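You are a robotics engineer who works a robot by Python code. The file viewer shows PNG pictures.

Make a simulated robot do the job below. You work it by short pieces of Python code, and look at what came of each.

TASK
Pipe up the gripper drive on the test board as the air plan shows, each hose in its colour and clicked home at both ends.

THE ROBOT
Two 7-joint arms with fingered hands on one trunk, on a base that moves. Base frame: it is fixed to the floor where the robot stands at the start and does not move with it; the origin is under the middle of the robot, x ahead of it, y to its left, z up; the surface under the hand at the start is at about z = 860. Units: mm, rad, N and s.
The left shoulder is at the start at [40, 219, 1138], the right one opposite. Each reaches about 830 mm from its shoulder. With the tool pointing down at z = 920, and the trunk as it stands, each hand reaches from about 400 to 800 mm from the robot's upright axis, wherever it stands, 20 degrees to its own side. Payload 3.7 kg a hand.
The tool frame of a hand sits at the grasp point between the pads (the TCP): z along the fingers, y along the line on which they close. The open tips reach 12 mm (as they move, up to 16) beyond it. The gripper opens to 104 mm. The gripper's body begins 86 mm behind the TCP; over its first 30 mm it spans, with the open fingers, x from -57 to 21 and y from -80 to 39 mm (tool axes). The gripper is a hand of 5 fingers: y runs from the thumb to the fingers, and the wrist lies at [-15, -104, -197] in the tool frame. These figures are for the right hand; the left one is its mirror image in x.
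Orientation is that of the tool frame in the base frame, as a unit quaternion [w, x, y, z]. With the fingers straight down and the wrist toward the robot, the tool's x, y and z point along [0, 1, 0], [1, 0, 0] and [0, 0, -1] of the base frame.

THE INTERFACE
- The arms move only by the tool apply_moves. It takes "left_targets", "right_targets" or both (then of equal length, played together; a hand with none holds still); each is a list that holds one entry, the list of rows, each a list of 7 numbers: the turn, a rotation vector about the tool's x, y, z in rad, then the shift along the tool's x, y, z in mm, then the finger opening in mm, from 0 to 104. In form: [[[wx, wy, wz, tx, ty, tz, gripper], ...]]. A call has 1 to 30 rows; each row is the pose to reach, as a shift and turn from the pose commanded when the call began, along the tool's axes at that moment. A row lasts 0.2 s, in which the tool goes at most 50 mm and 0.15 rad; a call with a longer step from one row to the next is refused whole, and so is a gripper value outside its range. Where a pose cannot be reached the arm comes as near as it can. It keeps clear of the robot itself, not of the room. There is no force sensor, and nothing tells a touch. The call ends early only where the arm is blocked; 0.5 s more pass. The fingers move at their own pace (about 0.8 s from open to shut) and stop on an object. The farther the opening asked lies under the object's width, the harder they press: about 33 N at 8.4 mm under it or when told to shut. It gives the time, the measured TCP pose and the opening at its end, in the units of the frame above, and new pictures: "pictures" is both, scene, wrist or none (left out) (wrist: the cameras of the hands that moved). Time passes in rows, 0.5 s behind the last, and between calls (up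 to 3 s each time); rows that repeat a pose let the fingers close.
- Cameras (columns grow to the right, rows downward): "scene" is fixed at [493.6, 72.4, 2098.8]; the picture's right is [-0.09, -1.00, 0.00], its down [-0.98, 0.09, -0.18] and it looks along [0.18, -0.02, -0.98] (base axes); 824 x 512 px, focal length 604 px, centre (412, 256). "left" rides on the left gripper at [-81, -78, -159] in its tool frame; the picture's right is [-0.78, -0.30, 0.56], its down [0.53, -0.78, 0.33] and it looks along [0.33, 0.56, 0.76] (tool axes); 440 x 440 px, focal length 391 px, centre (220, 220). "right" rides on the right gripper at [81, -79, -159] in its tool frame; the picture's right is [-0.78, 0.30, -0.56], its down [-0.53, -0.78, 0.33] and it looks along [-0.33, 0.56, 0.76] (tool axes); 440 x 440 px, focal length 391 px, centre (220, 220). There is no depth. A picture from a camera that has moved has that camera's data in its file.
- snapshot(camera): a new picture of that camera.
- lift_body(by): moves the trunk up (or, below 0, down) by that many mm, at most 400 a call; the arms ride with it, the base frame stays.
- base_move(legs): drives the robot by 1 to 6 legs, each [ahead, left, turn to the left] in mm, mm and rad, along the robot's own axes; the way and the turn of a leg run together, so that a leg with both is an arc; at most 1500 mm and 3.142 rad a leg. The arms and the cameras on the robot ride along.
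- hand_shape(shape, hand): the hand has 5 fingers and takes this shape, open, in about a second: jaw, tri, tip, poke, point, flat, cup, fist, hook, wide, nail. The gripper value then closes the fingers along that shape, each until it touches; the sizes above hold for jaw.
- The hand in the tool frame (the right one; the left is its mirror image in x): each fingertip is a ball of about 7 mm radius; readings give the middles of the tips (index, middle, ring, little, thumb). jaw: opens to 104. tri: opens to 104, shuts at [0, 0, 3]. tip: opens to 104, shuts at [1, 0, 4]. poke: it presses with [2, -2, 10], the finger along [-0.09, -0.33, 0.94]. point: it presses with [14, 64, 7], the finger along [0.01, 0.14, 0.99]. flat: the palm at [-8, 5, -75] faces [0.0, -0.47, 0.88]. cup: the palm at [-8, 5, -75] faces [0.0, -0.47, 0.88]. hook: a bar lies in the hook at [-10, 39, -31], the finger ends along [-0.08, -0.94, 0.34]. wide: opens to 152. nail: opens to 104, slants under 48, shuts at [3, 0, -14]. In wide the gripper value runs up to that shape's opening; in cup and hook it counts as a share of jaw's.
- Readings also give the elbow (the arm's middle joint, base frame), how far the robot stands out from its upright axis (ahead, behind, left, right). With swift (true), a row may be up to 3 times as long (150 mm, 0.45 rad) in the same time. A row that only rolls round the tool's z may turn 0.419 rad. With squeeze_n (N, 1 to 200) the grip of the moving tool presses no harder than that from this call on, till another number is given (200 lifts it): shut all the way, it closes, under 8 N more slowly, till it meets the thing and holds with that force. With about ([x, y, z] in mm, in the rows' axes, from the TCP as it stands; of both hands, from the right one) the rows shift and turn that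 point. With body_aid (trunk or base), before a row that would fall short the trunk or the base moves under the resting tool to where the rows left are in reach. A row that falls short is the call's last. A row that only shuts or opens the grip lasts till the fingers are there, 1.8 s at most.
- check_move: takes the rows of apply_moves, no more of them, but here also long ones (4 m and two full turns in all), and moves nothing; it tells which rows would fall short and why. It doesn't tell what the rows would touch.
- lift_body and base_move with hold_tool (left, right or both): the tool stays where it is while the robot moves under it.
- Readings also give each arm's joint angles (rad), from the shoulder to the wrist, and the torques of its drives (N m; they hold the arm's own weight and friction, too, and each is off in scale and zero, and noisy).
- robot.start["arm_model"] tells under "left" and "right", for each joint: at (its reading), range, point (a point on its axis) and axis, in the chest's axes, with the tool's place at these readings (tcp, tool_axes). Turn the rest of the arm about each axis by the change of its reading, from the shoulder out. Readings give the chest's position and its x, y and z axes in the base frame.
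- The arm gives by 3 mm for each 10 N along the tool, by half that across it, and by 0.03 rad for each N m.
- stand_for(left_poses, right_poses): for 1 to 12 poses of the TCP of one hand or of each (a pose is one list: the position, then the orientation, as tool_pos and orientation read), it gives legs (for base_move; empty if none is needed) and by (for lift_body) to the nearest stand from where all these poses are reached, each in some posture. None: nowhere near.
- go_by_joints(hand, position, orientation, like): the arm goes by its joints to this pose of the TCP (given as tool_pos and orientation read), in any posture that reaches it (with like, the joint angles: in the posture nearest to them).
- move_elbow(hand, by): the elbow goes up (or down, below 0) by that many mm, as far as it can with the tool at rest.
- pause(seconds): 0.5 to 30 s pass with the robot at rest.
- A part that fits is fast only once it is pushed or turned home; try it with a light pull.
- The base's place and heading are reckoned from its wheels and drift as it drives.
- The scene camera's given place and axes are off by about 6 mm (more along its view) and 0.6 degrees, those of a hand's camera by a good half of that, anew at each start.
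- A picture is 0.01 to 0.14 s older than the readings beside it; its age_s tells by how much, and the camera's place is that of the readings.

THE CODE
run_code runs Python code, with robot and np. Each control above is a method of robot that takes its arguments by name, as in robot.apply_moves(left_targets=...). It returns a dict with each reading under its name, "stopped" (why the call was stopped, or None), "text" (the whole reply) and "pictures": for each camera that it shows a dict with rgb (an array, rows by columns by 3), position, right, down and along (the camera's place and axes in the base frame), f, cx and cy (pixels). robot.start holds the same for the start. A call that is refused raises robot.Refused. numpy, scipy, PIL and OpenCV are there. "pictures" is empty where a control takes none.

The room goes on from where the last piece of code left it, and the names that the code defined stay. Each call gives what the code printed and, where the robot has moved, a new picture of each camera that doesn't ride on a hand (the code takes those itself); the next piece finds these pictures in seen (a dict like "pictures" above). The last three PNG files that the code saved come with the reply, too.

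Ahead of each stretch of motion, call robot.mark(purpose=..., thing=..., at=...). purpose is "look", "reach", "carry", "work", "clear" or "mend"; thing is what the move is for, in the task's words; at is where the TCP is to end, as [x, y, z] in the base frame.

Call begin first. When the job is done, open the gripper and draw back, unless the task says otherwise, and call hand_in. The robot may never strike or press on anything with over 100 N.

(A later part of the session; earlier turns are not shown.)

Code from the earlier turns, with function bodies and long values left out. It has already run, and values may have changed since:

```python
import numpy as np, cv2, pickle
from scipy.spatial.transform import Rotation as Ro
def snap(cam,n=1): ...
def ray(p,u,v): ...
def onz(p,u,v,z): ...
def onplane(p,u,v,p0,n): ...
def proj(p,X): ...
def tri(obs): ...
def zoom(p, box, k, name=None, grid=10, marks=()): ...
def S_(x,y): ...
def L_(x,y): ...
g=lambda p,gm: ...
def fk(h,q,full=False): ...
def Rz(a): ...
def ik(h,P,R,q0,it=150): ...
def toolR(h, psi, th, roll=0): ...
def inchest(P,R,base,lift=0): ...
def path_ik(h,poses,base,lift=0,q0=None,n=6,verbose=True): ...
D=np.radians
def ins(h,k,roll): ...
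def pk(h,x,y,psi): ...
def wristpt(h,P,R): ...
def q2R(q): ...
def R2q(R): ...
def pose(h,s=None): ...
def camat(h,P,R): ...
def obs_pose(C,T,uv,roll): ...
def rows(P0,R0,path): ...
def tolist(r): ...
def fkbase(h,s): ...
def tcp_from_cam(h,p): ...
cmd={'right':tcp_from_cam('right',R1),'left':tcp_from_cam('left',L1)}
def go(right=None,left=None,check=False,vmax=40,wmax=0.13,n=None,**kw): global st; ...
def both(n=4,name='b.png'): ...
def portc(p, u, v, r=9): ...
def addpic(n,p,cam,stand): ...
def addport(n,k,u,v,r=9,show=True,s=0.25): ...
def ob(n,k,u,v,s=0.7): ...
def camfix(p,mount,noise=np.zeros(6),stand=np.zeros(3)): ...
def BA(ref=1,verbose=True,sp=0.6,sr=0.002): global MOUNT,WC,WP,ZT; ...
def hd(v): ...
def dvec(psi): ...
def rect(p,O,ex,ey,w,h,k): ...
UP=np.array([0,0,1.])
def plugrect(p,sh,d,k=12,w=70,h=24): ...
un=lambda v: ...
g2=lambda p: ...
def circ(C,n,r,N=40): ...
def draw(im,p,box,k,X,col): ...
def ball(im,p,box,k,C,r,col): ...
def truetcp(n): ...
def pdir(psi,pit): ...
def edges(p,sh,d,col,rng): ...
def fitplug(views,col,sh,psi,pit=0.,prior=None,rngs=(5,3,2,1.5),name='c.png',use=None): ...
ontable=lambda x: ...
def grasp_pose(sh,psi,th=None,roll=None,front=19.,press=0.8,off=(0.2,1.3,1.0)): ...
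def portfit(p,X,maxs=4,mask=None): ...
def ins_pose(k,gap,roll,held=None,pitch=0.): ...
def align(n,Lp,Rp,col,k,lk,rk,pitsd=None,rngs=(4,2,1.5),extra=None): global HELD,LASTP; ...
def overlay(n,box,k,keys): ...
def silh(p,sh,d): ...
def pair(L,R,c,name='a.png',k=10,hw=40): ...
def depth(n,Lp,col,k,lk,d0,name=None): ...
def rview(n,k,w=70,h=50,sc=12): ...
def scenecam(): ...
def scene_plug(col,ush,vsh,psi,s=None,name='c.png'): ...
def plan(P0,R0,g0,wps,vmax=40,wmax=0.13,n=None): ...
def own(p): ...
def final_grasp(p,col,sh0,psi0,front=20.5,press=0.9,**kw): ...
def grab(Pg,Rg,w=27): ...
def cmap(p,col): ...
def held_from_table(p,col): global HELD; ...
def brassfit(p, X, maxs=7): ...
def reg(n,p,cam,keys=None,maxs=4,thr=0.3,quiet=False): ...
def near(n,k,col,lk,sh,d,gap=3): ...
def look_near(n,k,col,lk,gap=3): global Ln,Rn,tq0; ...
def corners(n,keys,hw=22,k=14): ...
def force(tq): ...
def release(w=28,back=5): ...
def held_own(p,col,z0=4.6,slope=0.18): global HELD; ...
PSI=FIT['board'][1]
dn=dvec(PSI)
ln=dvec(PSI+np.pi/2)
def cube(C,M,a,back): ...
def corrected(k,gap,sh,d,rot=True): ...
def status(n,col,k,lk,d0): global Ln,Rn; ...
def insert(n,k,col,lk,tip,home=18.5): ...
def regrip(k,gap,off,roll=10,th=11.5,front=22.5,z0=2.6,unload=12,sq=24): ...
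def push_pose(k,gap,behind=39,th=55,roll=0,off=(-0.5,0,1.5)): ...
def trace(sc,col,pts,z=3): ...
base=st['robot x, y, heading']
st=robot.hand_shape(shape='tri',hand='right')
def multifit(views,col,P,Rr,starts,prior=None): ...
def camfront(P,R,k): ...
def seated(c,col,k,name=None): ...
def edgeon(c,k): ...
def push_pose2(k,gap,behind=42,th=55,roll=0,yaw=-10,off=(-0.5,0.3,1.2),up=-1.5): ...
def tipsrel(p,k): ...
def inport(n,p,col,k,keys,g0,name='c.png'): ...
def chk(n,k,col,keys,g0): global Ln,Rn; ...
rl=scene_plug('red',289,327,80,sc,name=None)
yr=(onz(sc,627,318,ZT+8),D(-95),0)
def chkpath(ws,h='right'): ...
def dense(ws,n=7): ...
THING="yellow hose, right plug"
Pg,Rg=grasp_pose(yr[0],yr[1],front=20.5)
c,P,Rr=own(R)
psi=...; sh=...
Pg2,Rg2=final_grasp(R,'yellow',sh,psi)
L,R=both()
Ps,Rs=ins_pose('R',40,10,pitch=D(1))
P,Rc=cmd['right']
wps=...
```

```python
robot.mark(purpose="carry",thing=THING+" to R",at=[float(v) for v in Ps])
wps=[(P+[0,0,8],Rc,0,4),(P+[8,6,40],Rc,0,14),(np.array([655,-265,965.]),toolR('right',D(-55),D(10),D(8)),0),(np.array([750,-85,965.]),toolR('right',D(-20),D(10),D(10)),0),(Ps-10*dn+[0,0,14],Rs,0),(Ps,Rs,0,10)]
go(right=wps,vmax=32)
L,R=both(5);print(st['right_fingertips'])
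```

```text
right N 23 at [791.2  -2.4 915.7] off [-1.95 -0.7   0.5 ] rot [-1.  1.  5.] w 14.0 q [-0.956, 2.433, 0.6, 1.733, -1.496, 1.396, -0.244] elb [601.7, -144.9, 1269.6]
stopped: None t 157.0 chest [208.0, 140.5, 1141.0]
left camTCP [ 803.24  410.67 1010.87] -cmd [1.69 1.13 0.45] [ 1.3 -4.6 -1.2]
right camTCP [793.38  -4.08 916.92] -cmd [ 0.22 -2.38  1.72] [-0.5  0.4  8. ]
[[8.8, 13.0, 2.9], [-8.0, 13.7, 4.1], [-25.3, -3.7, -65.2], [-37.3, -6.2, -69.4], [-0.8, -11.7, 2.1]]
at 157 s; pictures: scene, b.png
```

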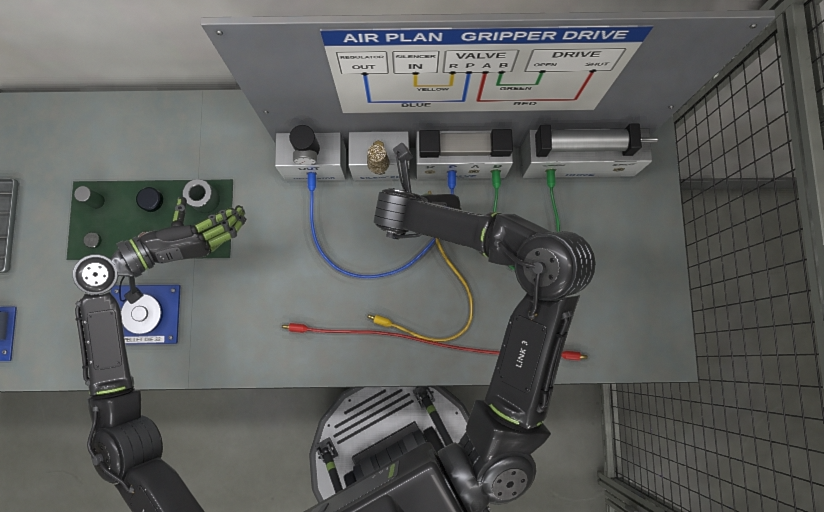

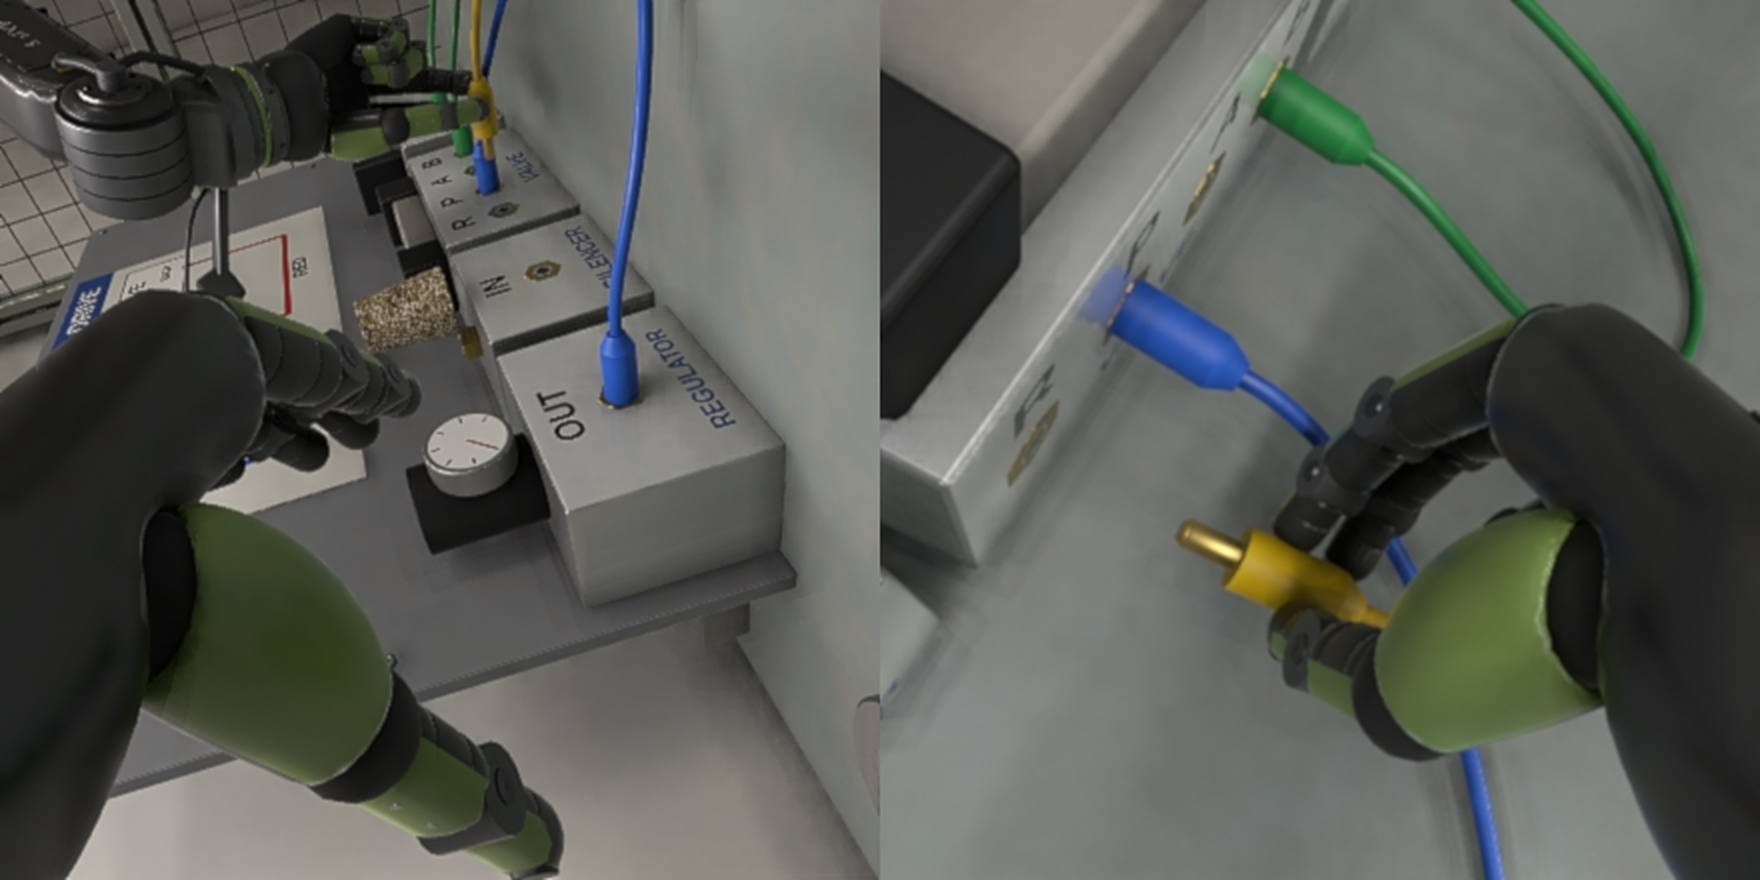

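```python
sh,d=align('y1',L,R,'yellow','R',['IN','R'],['R','A'])
r=WC['Ry1'];seated(r,'blue','P');seated(r,'green','B')
P1,R1=corrected('R',3,sh,d);Pp,Rp=push_pose2('R',5,yaw=-10,roll=5,up=-0.5)
go(right=[(P1,R1,0),(P1+25*dn,R1,0),(P1+14*dn,R1,26),(Pp,Rp,22),(Pp+22*dn,Rp,0)],check=True)
```

```text
Ly1 IN [271.47 135.35] q 0.08 shift [-0.23 -0.68] 
  Ly1 R [251.81 105.05] q 0.08 shift [-0.35 -0.75] 
Ly1 ports ['IN', 'R'] corr [ 0.34  0.08 -0.01  0.27 -0.15  1.16] cost 0.4
  Ry1 R [ 76.56 221.78] q 0.08 shift [-1.22 -4.48] flat
  Ry1 A [161.22  94.87] q 0.23 shift [-2.46 -2.93] flat
Ry1 ports ['R', 'A'] corr [-1.32  1.52  0.55  0.7   1.24 -1.31] cost 4.8
plug sh [812.17  -1.27 913.32] tip [828.13  -1.19 914.36] psi 0.3 pitch 3.7 sd [0.17 0.06 0.12] [0.28 0.56] n [50, 54] bias [ 0.18 -0.47  0.17 -0.04]
held [19.07 -1.04  8.37] [ 0.99 -0.05  0.14] | tip gap 40.9 left 1.79 up 2.57 | yaw 4.9 pitch 3.7
tcp est [791.77  -2.37 917.5 ] -cmd [-1.39 -0.67  2.3 ] read-cmd [-1.95 -0.7   0.5 ]
plug sh [864.75 -50.98 911.9 ] tip [880.68 -52.4  912.39] psi -5.1 pitch 1.8 sd [0.17 0.11 0.1 ] [0.64 1.12] n [46] bias [0.3 0. ]
P seated seen at fwd -0.44 left 0.07
plug sh [ 857.59 -141.14  911.9 ] tip [ 873.56 -141.9   912.38] psi -2.7 pitch 1.7 sd [0.19 0.17 0.1 ] [1.19 1.14] n [46] bias [-0.08  0.  ]
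B seated seen at fwd -0.33 left -0.55
11 right hand would fall short: row 9, 10, 11 (row 9: joint 1, 2 at its end (1 is at the shoulder); short by 2.0 mm and 0.087 rad; another posture of the arm reaches the last pose; with body_aid the robot looks for a place from which the rows are in reach)
right fingertips at the last pose, as now bent (base frame): [[844.0, -18.0, 917.0], [836.0, -16.0, 902.0], [775.0, 16.0, 929.0], [765.0, 21.0, 922.0], [845.0, 8.0, 912.0]]
at 157 s; pictures: scene, c.png
```

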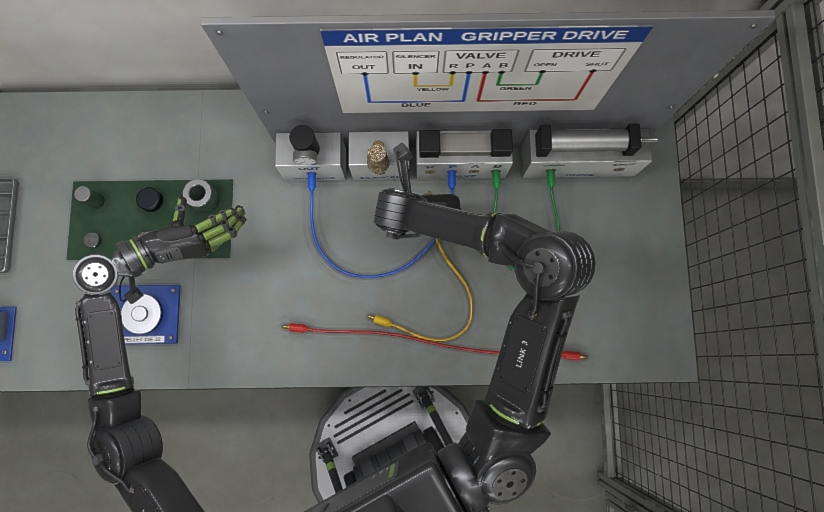

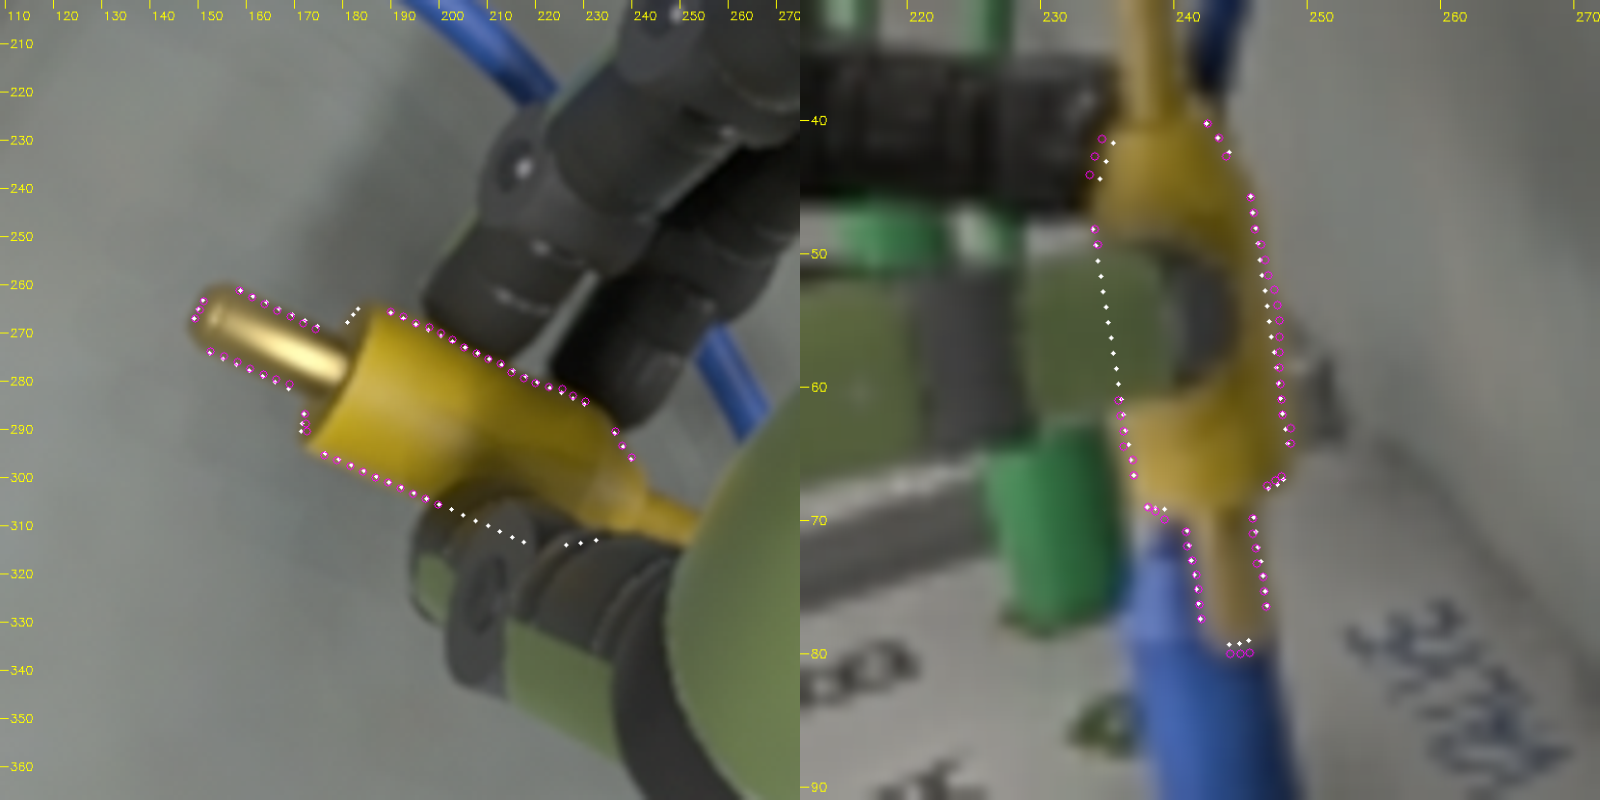

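```python
sc=scenecam();yl=scene_plug('yellow',375,319,65,sc,name=None)
Pg,Rg=grasp_pose(yl[0],yl[1],front=20.5);print(Pg)
U=(np.array([740,40,980.]),toolR('right',D(20),D(15),D(5)))
chkpath(dense([U,(Pg+[0,0,40],Rg),(Pg,Rg)],8))
for lift in (-100,-50,0,50,90):
    o=path_ik('right',[U,(Pg+[0,0,40],Rg),(Pg,Rg)],base,lift,[1.35,1.0,-1.4,1.7,-2.0,1.9,-0.5],verbose=False)
    print(' lift',lift,[(q.round(2).tolist(),round(e),round(float(er),2)) for q,e,er in o[1:]])
print(robot.stand_for(right_poses=[list(map(float,np.r_[p,np.roll(Ro.from_matrix(r_).as_quat(),1)])) for p,r_ in [(Pg,Rg),(Pg+[0,0,40],Rg),ins_pose('IN',40,10),ins_pose('IN',-10,10),push_pose2('IN',0)]])['text'])
```

```text
plug sh [584.74 132.57 870.6 ] tip [591.59 147.03 870.6 ] psi 64.6 pitch -0.0 sd [0.19 0.28 0.05] [0.58 0.11] n [63] bias [0.04 0.27]
[575.55 112.85 872.74]
right hand would fall short: row 15, 16, 17, 18, 19, 20, 21, 22, 23, 24 (row 15: joint 2, 4 at its end (1 is at the shoulder); short by 13.0 mm and 0.052 rad; the last pose is in reach with the trunk moved by 50.0 mm; with body_aid the robot looks for a place from which the rows are in reach)
 lift -100 [([2.32, 0.59, -1.97, 2.49, -1.63, 1.68, -0.4], 24, 0.08), ([2.22, 0.54, -2.06, 2.49, -1.78, 1.67, -0.28], 34, 0.11)]
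 lift -50 [([2.19, 0.53, -2.09, 2.49, -1.81, 1.67, -0.26], 35, 0.11), ([2.06, 0.47, -2.18, 2.49, -1.97, 1.68, -0.15], 33, 0.1)]
 lift 0 [([2.03, 0.46, -2.2, 2.49, -2.01, 1.68, -0.13], 31, 0.1), ([1.89, 0.42, -2.28, 2.49, -2.16, 1.7, -0.07], 18, 0.05)]
 lift 50 [([1.85, 0.41, -2.3, 2.49, -2.19, 1.71, -0.06], 13, 0.04), ([1.71, 0.4, -2.35, 2.46, -2.33, 1.73, -0.04], 0, 0.0)]
 lift 90 [([1.71, 0.4, -2.35, 2.46, -2.33, 1.74, -0.04], 0, 0.0), ([1.57, 0.41, -2.37, 2.38, -2.45, 1.75, -0.05], 0, 0.0)]
legs: [[75.0, -225.0, 0.0], [0.0, 0.0, 0.262]]
by: 0.0
at 157 s; pictures: scene
```

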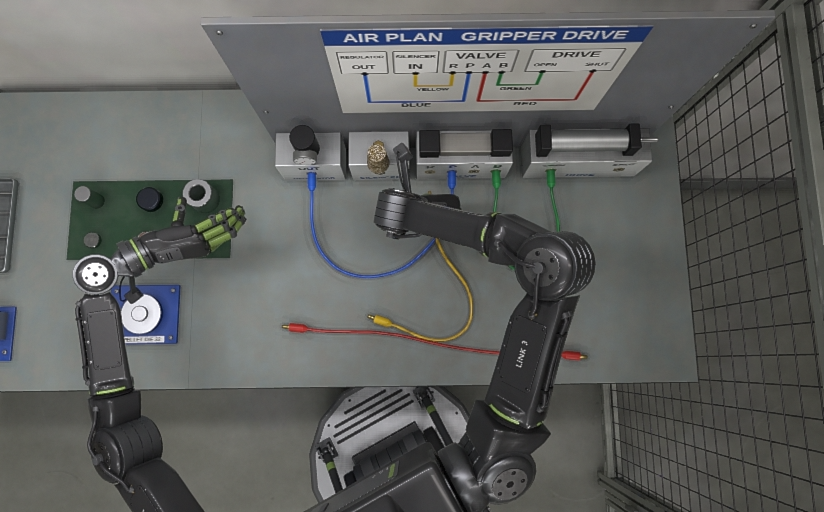

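```python
robot.mark(purpose="carry",thing=THING+" to R (elbow down for the push)",at=[float(v) for v in cmd['right'][0]])
st=robot.move_elbow(hand='right',by=-120)
print(st['text'][:300]);print(st['right_joint angles'],st['right_elbow'],pose('right')[0]-cmd['right'][0],st['clock'])
L,R=both(5)
sh,d=align('y2',L,R,'yellow','R',['IN','R'],['R','A'])
r=WC['Ry2'];seated(r,'blue','P')
P1,R1=corrected('R',3,sh,d);Pp,Rp=push_pose2('R',5,yaw=-10,roll=5,up=-0.5)
go(right=[(P1,R1,0),(P1+25*dn,R1,0),(P1+14*dn,R1,26),(Pp,Rp,22),(Pp+22*dn,Rp,0)],check=True)
```

```text
clock: 157.9
left_tool_pos: [803.8, 410.3, 1010.8]
left_orientation: [0.127, 0.83, -0.146, 0.523]
left_width: 103.8
left_shape: jaw
left_fingertips: [[-6.5, 58.4, 3.2], [10.7, 59.3, 3.9], [28.2, 60.3, 0.3], [43.5, 57.2, -19.1], [0.5, -58.4, 2.2]]
left_joint angles: [1.251, 0.319, -0.902, 0.853, 2.12
[-1.141, 2.299, 0.897, 1.73, -1.655, 1.592, -0.243] [607.5, -171.8, 1227.1] [-1.65 -0.3  -0.1 ] 157.9
left camTCP [ 803.58  410.5  1010.52] -cmd [2.03 0.96 0.09] [ 1.3 -4.2 -0.9]
right camTCP [792.89  -2.47 915.95] -cmd [-0.26 -0.78  0.74] [-0.   1.3  5.6]
  Ly2 IN [271.29 135.28] q 0.07 shift [-0.1  -0.62] 
  Ly2 R [251.62 105.01] q 0.09 shift [-0.26 -0.64] 
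Ly2 ports ['IN', 'R'] corr [ 0.3   0.07  0.05  0.2  -0.21  0.96] cost 0.3
  Ry2 R [ 76.14 221.97] q 0.07 shift [-2.1  -0.69] flat
  Ry2 A [161.22  94.01] q 0.18 shift [-2.7  -0.28] flat
Ry2 ports ['R', 'A'] corr [-0.92  0.06  0.59 -0.46  0.83 -1.13] cost 1.6
plug sh [812.6   -1.74 912.35] tip [828.56  -2.02 913.48] psi -1.0 pitch 4.1 sd [0.13 0.06 0.12] [0.32 0.6 ] n [47, 53] bias [ 0.16 -0.44  0.11  0.04]
held [19.51 -0.7   8.46] [ 0.99 -0.03  0.13] | tip gap 40.5 left 0.99 up 1.69 | yaw 3.6 pitch 4.1
tcp est [791.76  -2.44 916.6 ] -cmd [-1.39 -0.74  1.4 ] read-cmd [-1.65 -0.3  -0.1 ]
plug sh [864.71 -51.08 911.9 ] tip [880.64 -52.49 912.41] psi -5.1 pitch 1.9 sd [0.16 0.11 0.1 ] [0.63 1.1 ] n [46] bias [0.29 0.  ]
P seated seen at fwd -0.47 left -0.03
11 right hand would fall short: row 9, 10, 11 (row 9: joint 1, 2 at its end (1 is at the shoulder); short by 2.0 mm and 0.087 rad; another posture of the arm reaches the last pose; with body_aid the robot looks for a place from which the rows are in reach)
right fingertips at the last pose, as now bent (base frame): [[844.0, -18.0, 917.0], [836.0, -15.0, 902.0], [775.0, 16.0, 929.0], [765.0, 21.0, 922.0], [845.0, 8.0, 913.0]]
at 158 s; pictures: scene, b.png, c.png
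```

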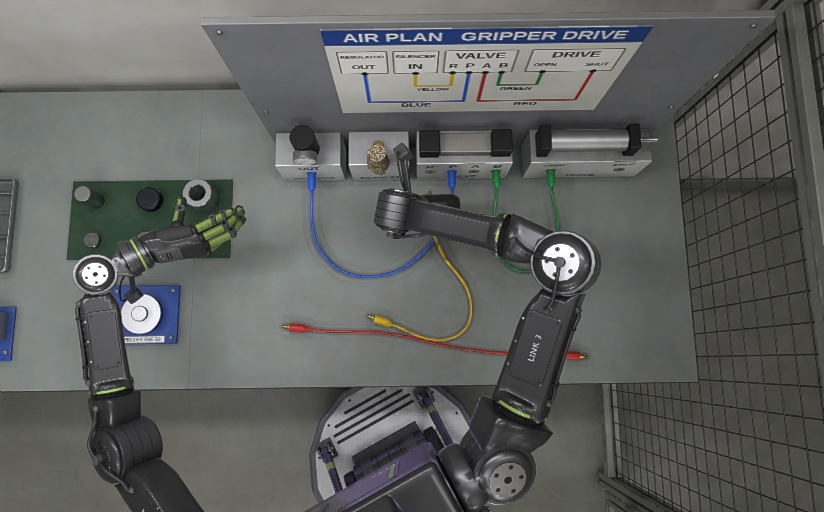

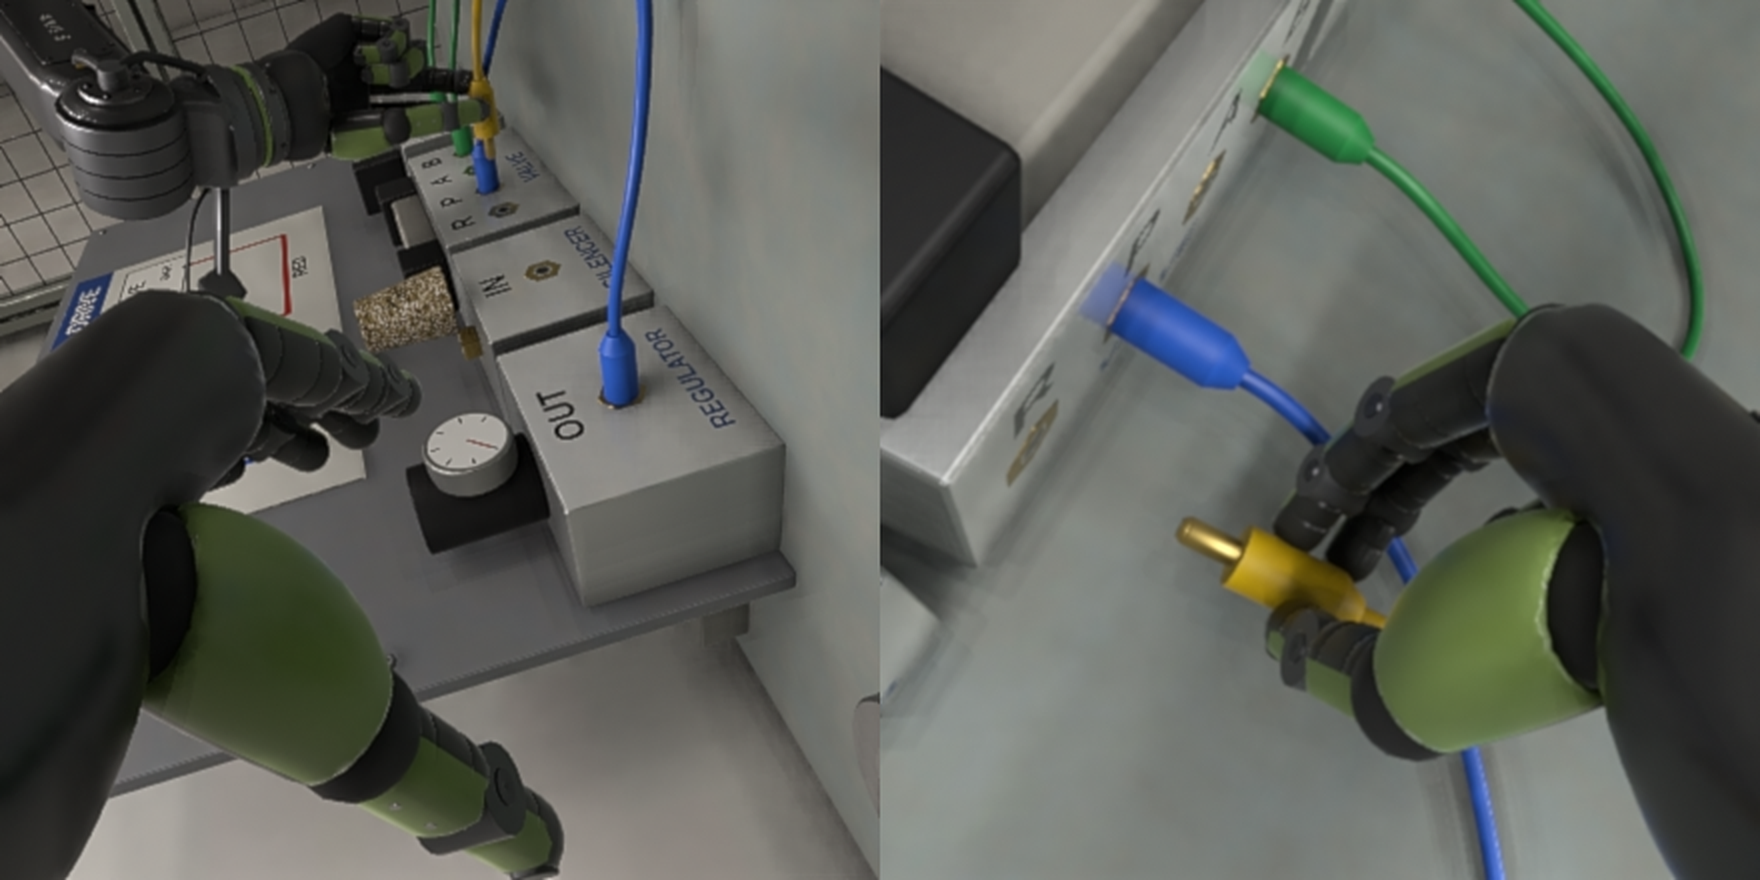

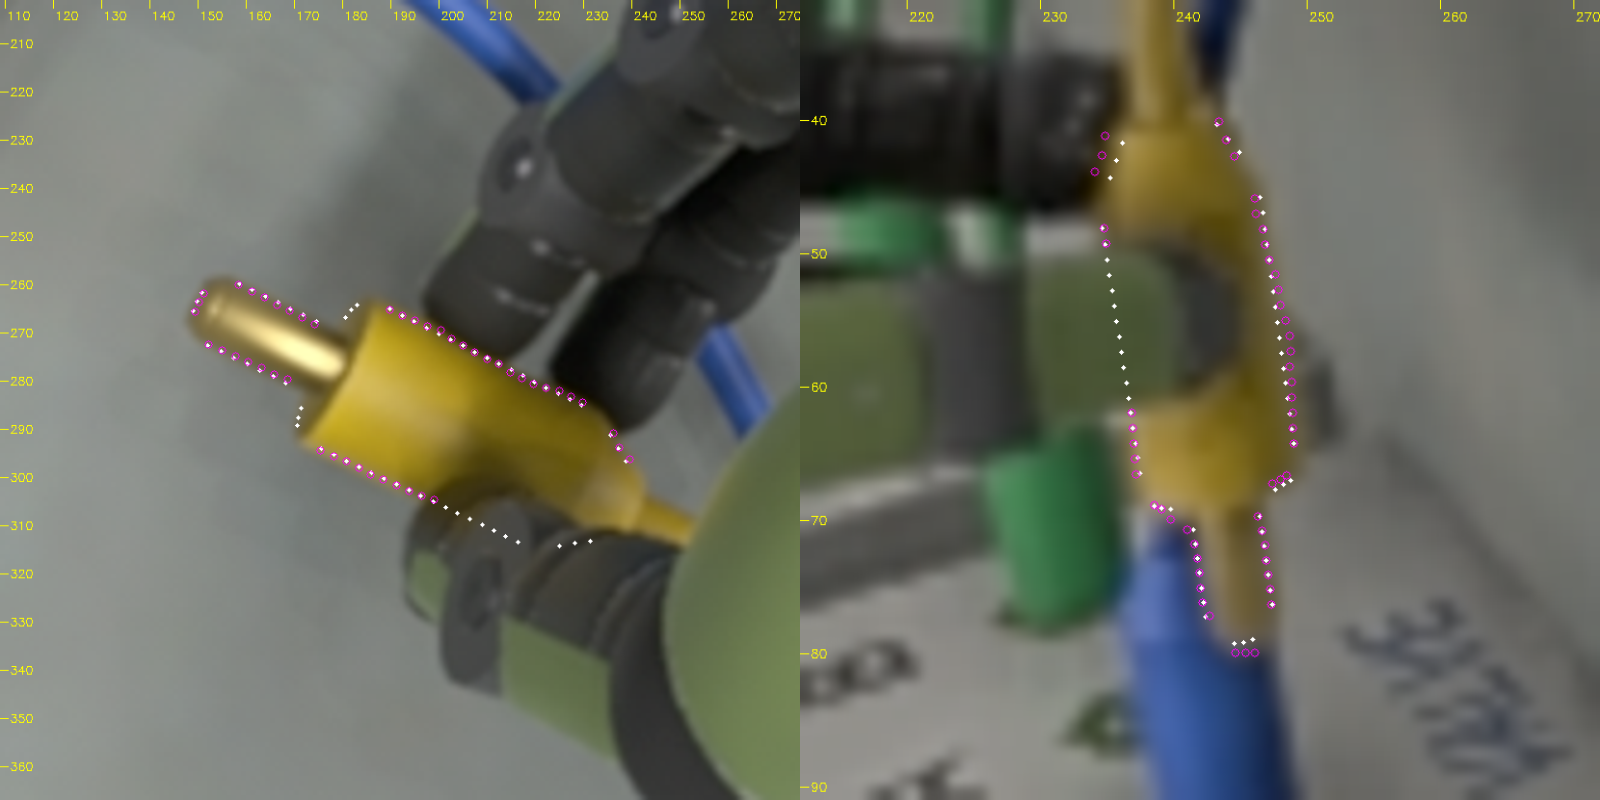

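```python
for yaw,roll,th in ((-10,15,55),(0,5,55),(0,15,55),(-5,12,52),(-10,25,55),(-10,5,45)):
    Pp,Rp=push_pose2('R',5,yaw=yaw,roll=roll,th=th,up=-0.5);print(yaw,roll,th)
    chkpath(dense([(P1+14*dn,R1),(Pp,Rp),(Pp+22*dn,Rp)],6))
Pgr,Rgr=grasp_pose(rl[0],rl[1],front=20.5)
Pg,Rg=grasp_pose(yl[0],yl[1],front=20.5)
for nm,q0 in (('flipped',st['right_joint angles']),('normal',[1.6,0.8,-1.8,1.7,-2.0,1.9,-0.3])):
  for lift in (5,85):
    print(nm,lift)
    seq=[('Rins',ins_pose('R',-10,10)),('Rpush',push_pose2('R',0,yaw=-5,roll=10)),('U',U),('ylh',(Pg+[0,0,30],Rg)),('yl',(Pg,Rg)),('IN40',ins_pose('IN',40,16)),('INin',ins_pose('IN',-10,16)),('INpush',push_pose2('IN',0,yaw=-5,roll=12)),('rlh',(Pgr+[0,0,50],Rgr)),('rl',(Pgr,Rgr)),('A40',ins_pose('A',40,10)),('Apush',push_pose2('A',0,yaw=-5,roll=10))]
    o=path_ik('right',[s[1] for s in seq],base,lift,q0,verbose=False)
    for s,(q,e,er) in zip(seq,o): print('  ',s[0],q.round(2).tolist(),round(e),round(float(er),2))
```

```text
-10 15 55
every row is in reach
0 5 55
every row is in reach
0 15 55
every row is in reach
-5 12 52
every row is in reach
-10 25 55
every row is in reach
-10 5 45
right hand would fall short: row 14, 15, 16, 17, 18 (row 14: joint 1, 2 at its end (1 is at the shoulder); short by 4.0 mm and 0.017 rad; another posture of the arm reaches the last pose; with body_aid the robot looks for a place from which the rows are in reach)
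flipped 5
   Rins [-1.06, 2.53, 0.59, 1.39, -1.33, 1.4, -0.47] 0 0.0
   Rpush [-1.13, 2.55, 0.58, 1.88, -2.07, 1.56, 0.78] 15 0.04
   U [-0.77, 2.45, 0.65, 2.05, -1.61, 1.46, -0.31] 0 0.0
   ylh [-1.13, 2.55, 0.94, 2.49, -2.08, 1.73, -0.13] 61 0.22
   yl [-1.13, 2.55, 0.84, 2.49, -2.18, 1.7, -0.05] 81 0.27
   IN40 [-1.13, 2.55, 0.86, 1.47, -1.36, 1.48, -0.24] 20 0.05
   INin [-1.13, 2.55, 0.83, 1.23, -1.32, 1.46, -0.42] 56 0.13
   INpush [-1.13, 2.55, 0.8, 1.71, -1.97, 1.65, 0.78] 111 0.27
   rlh [-1.13, 2.55, 1.19, 2.26, -2.01, 1.69, -0.38] 157 0.45
   rl [-1.13, 2.55, 1.07, 2.27, -2.12, 1.65, -0.26] 189 0.52
   A40 [-0.79, 2.31, 0.35, 1.73, -1.45, 1.33, -0.42] 0 0.0
   Apush [-0.99, 2.41, 0.31, 2.02, -2.2, 1.42, 0.8] 0 0.0
flipped 85
   Rins [-1.13, 2.55, 0.5, 1.35, -1.32, 1.22, -0.42] 38 0.09
   Rpush [-1.13, 2.55, 0.49, 1.8, -2.11, 1.44, 0.95] 101 0.24
   U [-0.96, 2.49, 0.6, 2.04, -1.77, 1.35, -0.15] 0 0.0
   ylh [-1.13, 2.55, 0.71, 2.49, -2.32, 1.68, 0.08] 121 0.37
   yl [-1.13, 2.55, 0.65, 2.49, -2.41, 1.68, 0.15] 149 0.43
   IN40 [-1.13, 2.55, 0.7, 1.45, -1.34, 1.26, -0.2] 72 0.17
   INin [-1.13, 2.55, 0.68, 1.23, -1.27, 1.25, -0.37] 106 0.23
   INpush [-1.13, 2.55, 0.68, 1.67, -2.0, 1.52, 0.94] 177 0.41
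   rlh [-1.13, 2.55, 1.01, 2.27, -2.19, 1.64, -0.19] 212 0.57
   rl [-1.13, 2.55, 0.91, 2.27, -2.3, 1.63, -0.06] 256 0.67
   A40 [-1.01, 2.35, 0.34, 1.69, -1.51, 1.16, -0.32] 0 0.0
   Apush [-1.13, 2.55, 0.24, 1.89, -2.24, 1.29, 1.02] 42 0.09
normal 5
   Rins [1.78, 0.8, -1.96, 1.39, -1.71, 1.73, -0.46] 0 0.0
   Rpush [1.74, 0.77, -2.19, 1.88, -2.27, 1.79, 0.62] 0 0.0
   U [2.04, 0.89, -2.04, 2.05, -1.79, 1.78, -0.35] 0 0.0
   ylh [1.98, 0.44, -2.24, 2.49, -2.06, 1.69, -0.1] 27 0.08
   yl [1.87, 0.42, -2.29, 2.49, -2.17, 1.71, -0.06] 16 0.05
   IN40 [1.79, 0.65, -1.95, 1.47, -1.57, 1.68, -0.22] 0 0.0
   INin [1.74, 0.58, -1.92, 1.21, -1.6, 1.67, -0.4] 0 0.0
   INpush [1.75, 0.44, -2.2, 1.64, -2.07, 1.74, 0.68] 0 0.0
   rlh [1.99, 0.09, -2.05, 2.13, -1.94, 1.53, -0.43] 0 0.0
   rl [1.84, 0.06, -2.11, 2.09, -2.07, 1.55, -0.37] 0 0.0
   A40 [1.78, 1.15, -1.9, 1.73, -1.82, 1.8, -0.44] 0 0.0
   Apush [1.61, 1.12, -2.02, 2.02, -2.53, 1.8, 0.42] 0 0.0
normal 85
   Rins [1.56, 0.79, -1.89, 1.34, -1.81, 1.63, -0.42] 0 0.0
   Rpush [1.53, 0.71, -2.18, 1.75, -2.39, 1.72, 0.69] 0 0.0
   U [1.79, 0.89, -2.01, 2.04, -1.98, 1.72, -0.27] 0 0.0
   ylh [1.69, 0.4, -2.35, 2.45, -2.34, 1.74, -0.04] 0 0.0
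   yl [1.58, 0.4, -2.37, 2.39, -2.44, 1.75, -0.04] 0 0.0
   IN40 [1.58, 0.64, -1.89, 1.42, -1.71, 1.6, -0.19] 0 0.0
   INin [1.55, 0.57, -1.86, 1.16, -1.72, 1.58, -0.38] 0 0.0
   INpush [1.54, 0.41, -2.18, 1.51, -2.2, 1.69, 0.73] 0 0.0
   rlh [1.75, 0.05, -2.15, 2.06, -2.16, 1.57, -0.35] 0 0.0
   rl [1.6, 0.05, -2.19, 1.98, -2.29, 1.58, -0.35] 0 0.0
   A40 [1.52, 1.12, -1.82, 1.69, -1.93, 1.67, -0.4] 0 0.0
   Apush [1.42, 1.03, -2.05, 1.88, -2.61, 1.7, 0.56] 0 0.0
at 158 s; pictures: scene
```

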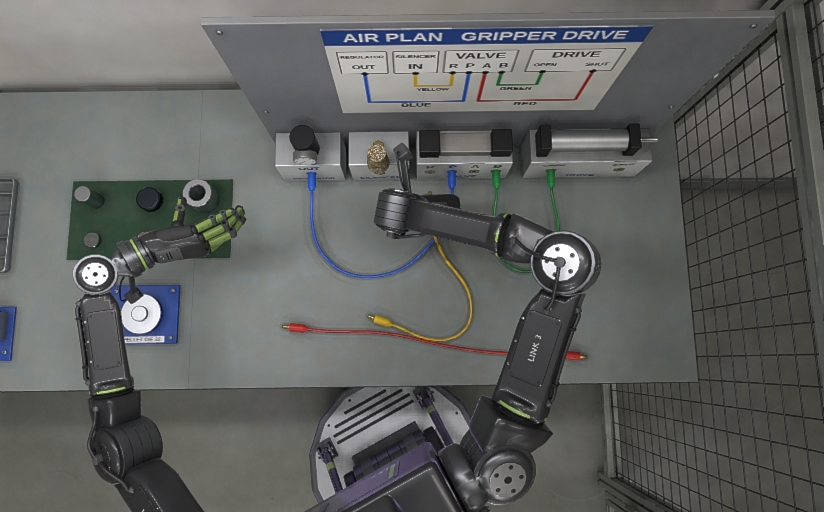

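```python
THING="yellow hose plug"
tip=near('y3','R','yellow',['IN'],sh,d)
c,P,Rr=own(Rn);v=seated(c,'blue','P');v=seated(c,'green','B')
```

```text
right N 6 at [828.9  -3.8 914.5] off [-1.66  0.29 -0.53] rot [ 2. -1.  1.] w 14.0 q [-1.127, 2.405, 0.799, 1.503, -1.527, 1.522, -0.37] elb [616.5, -141.2, 1234.0]
stopped: None t 159.5 chest [207.6, 139.6, 1141.9]
left camTCP [ 803.36  410.79 1010.56] -cmd [1.81 1.25 0.13] [ 1.1 -4.2 -1. ]
right camTCP [830.25  -4.19 915.14] -cmd [-0.31 -0.1   0.11] [-1.1 -2.2  2. ]
Ly3 ports ['IN'] corr [ 0.35  0.16 -0.    0.08 -0.15  0.95] cost 0.2
plug sh [848.46  -4.09 910.64] tip [864.4   -5.5  910.49] psi -5.0 pitch -0.6 sd [0.2  0.07 0.14] [0.31 0.51] n [45, 52] bias [ 0.15 -0.5   0.29 -0.18]
held [17.88 -0.88  7.33] | tip gap 4.4 left 0.41 up -1.31 | yaw -0.4 pitch -0.6 tcp-cmd [-0.99  0.1  -0.21]
plug sh [865.67 -50.44 911.9 ] tip [881.59 -51.95 912.47] psi -5.4 pitch 2.1 sd [0.69 0.16 0.1 ] [0.76 1.14] n [31] bias [0.26 0.  ]
P seated seen at fwd 0.44 left 0.68
plug sh [ 857.58 -139.96  911.89] tip [ 873.55 -140.63  912.46] psi -2.4 pitch 2.0 sd [0.54 0.21 0.1 ] [1.23 1.13] n [35] bias [-0.13  0.  ]
B seated seen at fwd -0.43 left 0.62
at 160 s; pictures: scene, b.png, c.png, a.png
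```

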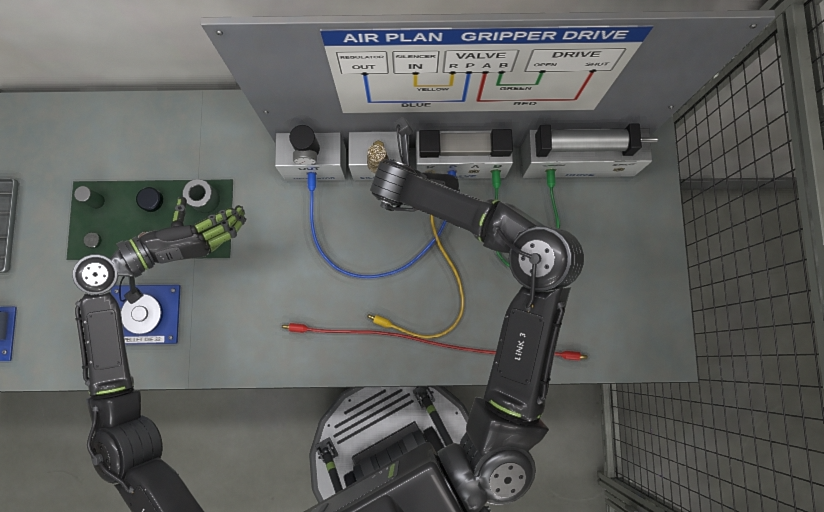

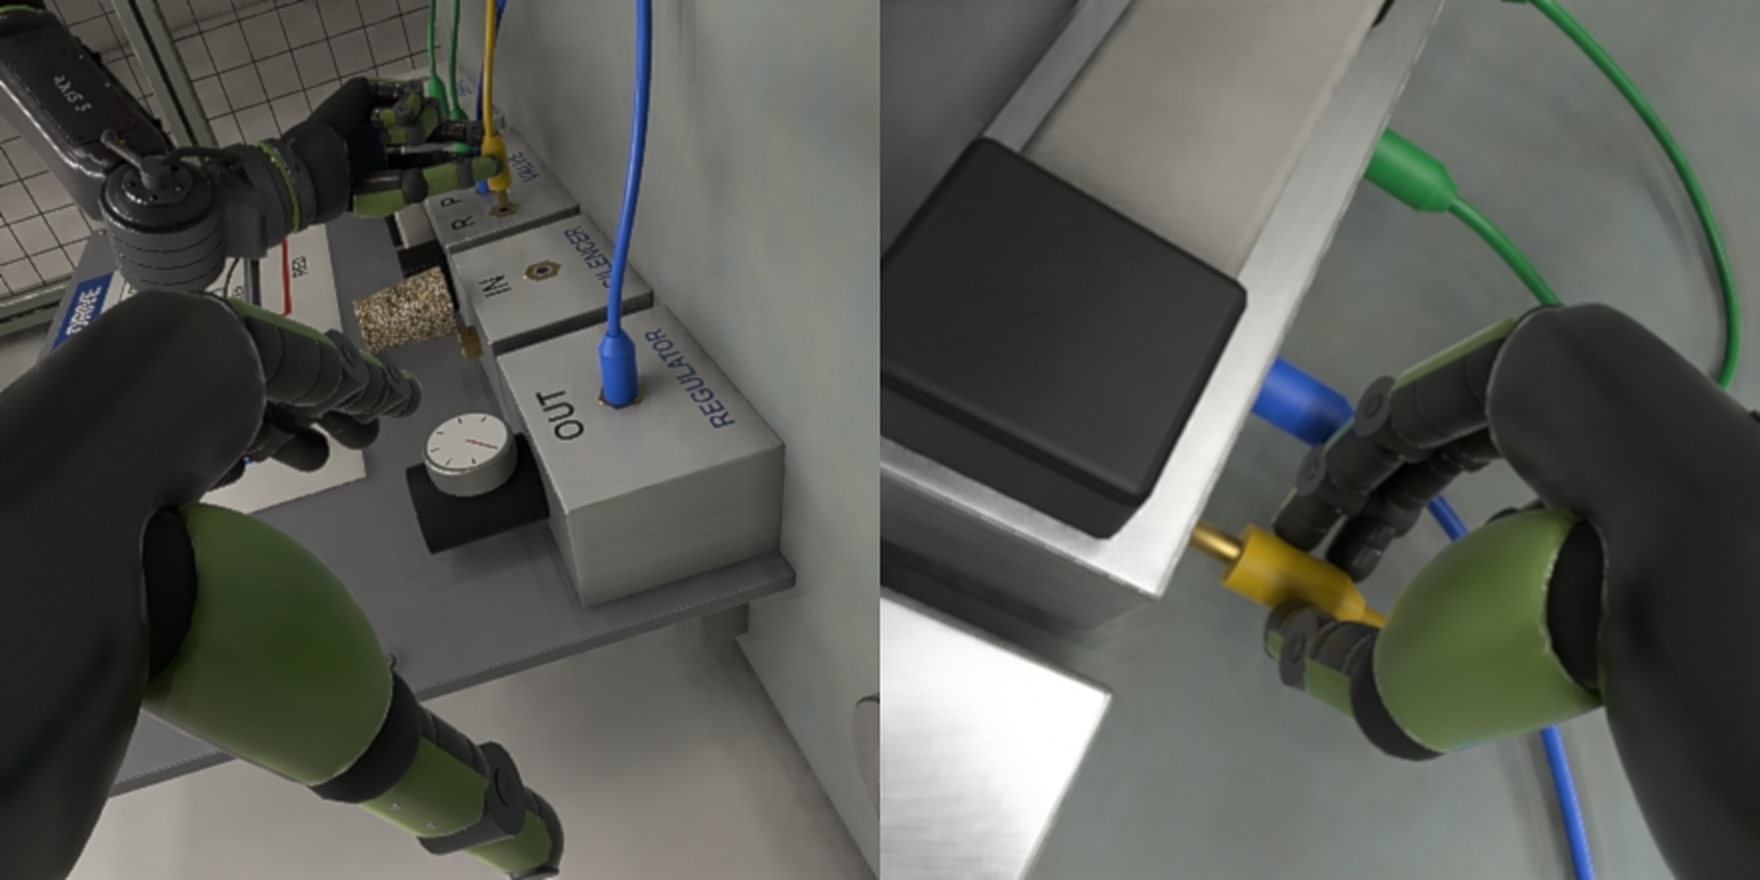

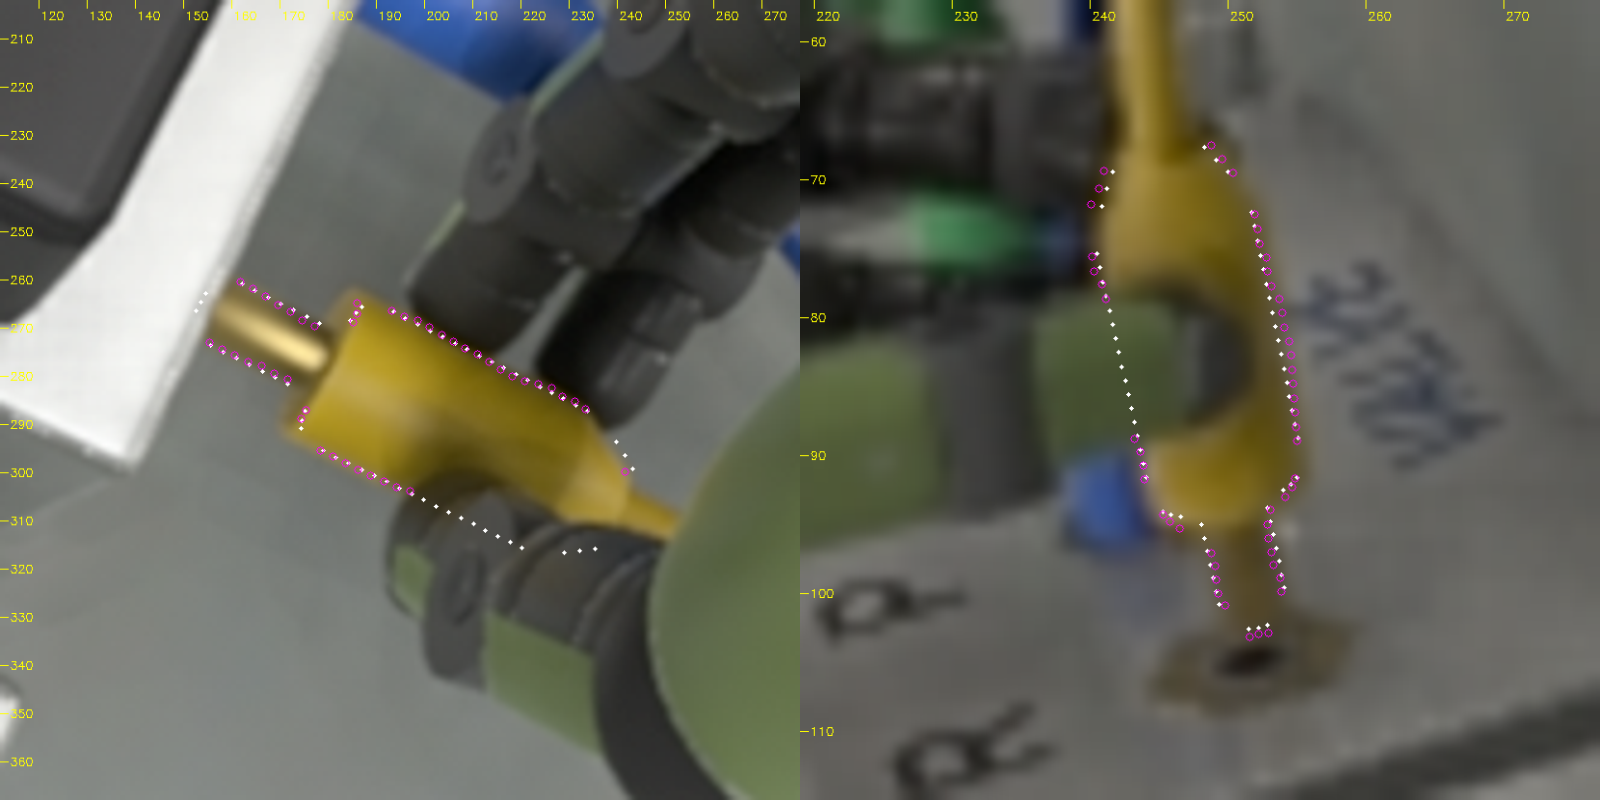

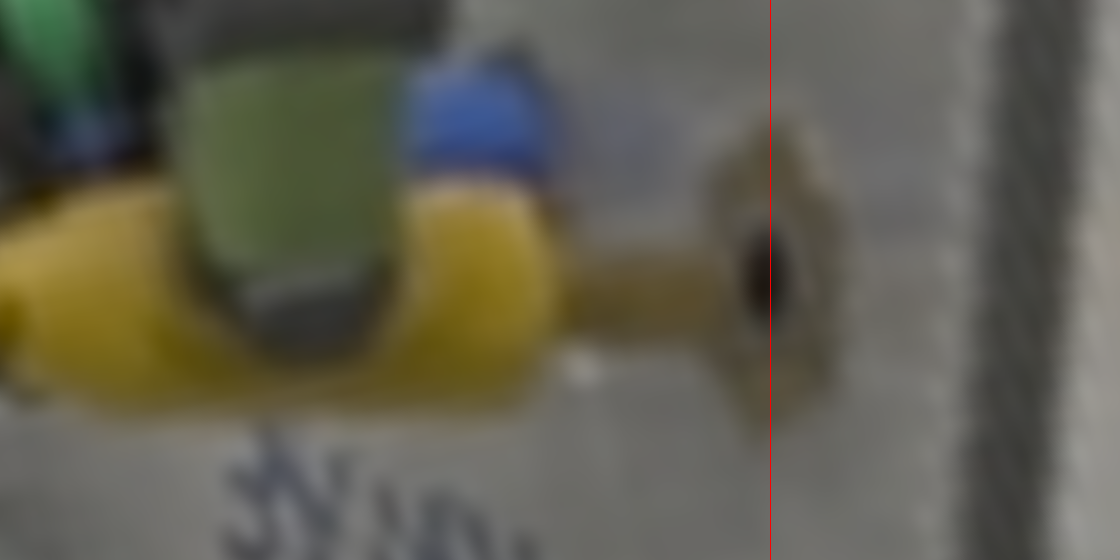

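```python
P,R=cmd['right'];cc=0.1*ln+1.0*UP
go(right=[(P+cc+0.7*dn,R,0,1.5),(P+cc+11.5*dn,R,0,3)])
gp,F=status('y4','yellow','R',['IN'],9)
```

```text
right N 6 at [837.9  -4.7 917. ] off [-4.13  0.22  0.97] rot [-0.  3. -1.] w 14.0 q [-1.14, 2.423, 0.801, 1.449, -1.517, 1.522, -0.407] elb [616.0, -138.5, 1233.5]
stopped: None t 160.8 chest [207.3, 139.7, 1143.3]
left camTCP [ 802.76  410.79 1010.83] -cmd [1.2  1.25 0.4 ] [ 1.  -4.7 -1.1]
right camTCP [839.5   -5.59 916.43] -cmd [-2.53 -0.67  0.41] [-0.6 -0.4  1.6]
tips [8.8, 13.0, 2.9] [-9.0, 12.6, 3.0] [0.5, -11.6, 1.7] force fwd,left,up [ 4.5  1.2 -0.5] TCP to face 30.1 cam front 45.6
Ly4 ports ['IN'] corr [ 0.32  0.15  0.01  0.03 -0.15  0.87] cost 0.2
plug sh [856.47  -5.26 911.95] tip [872.39  -6.54 910.96] psi -4.6 pitch -3.6 sd [0.38 0.16 0.33] [0.57 1.08] n [37] bias [0.25 0.  ]
sleeve gap 12.4
at 161 s; pictures: scene, b.png, a.png
```

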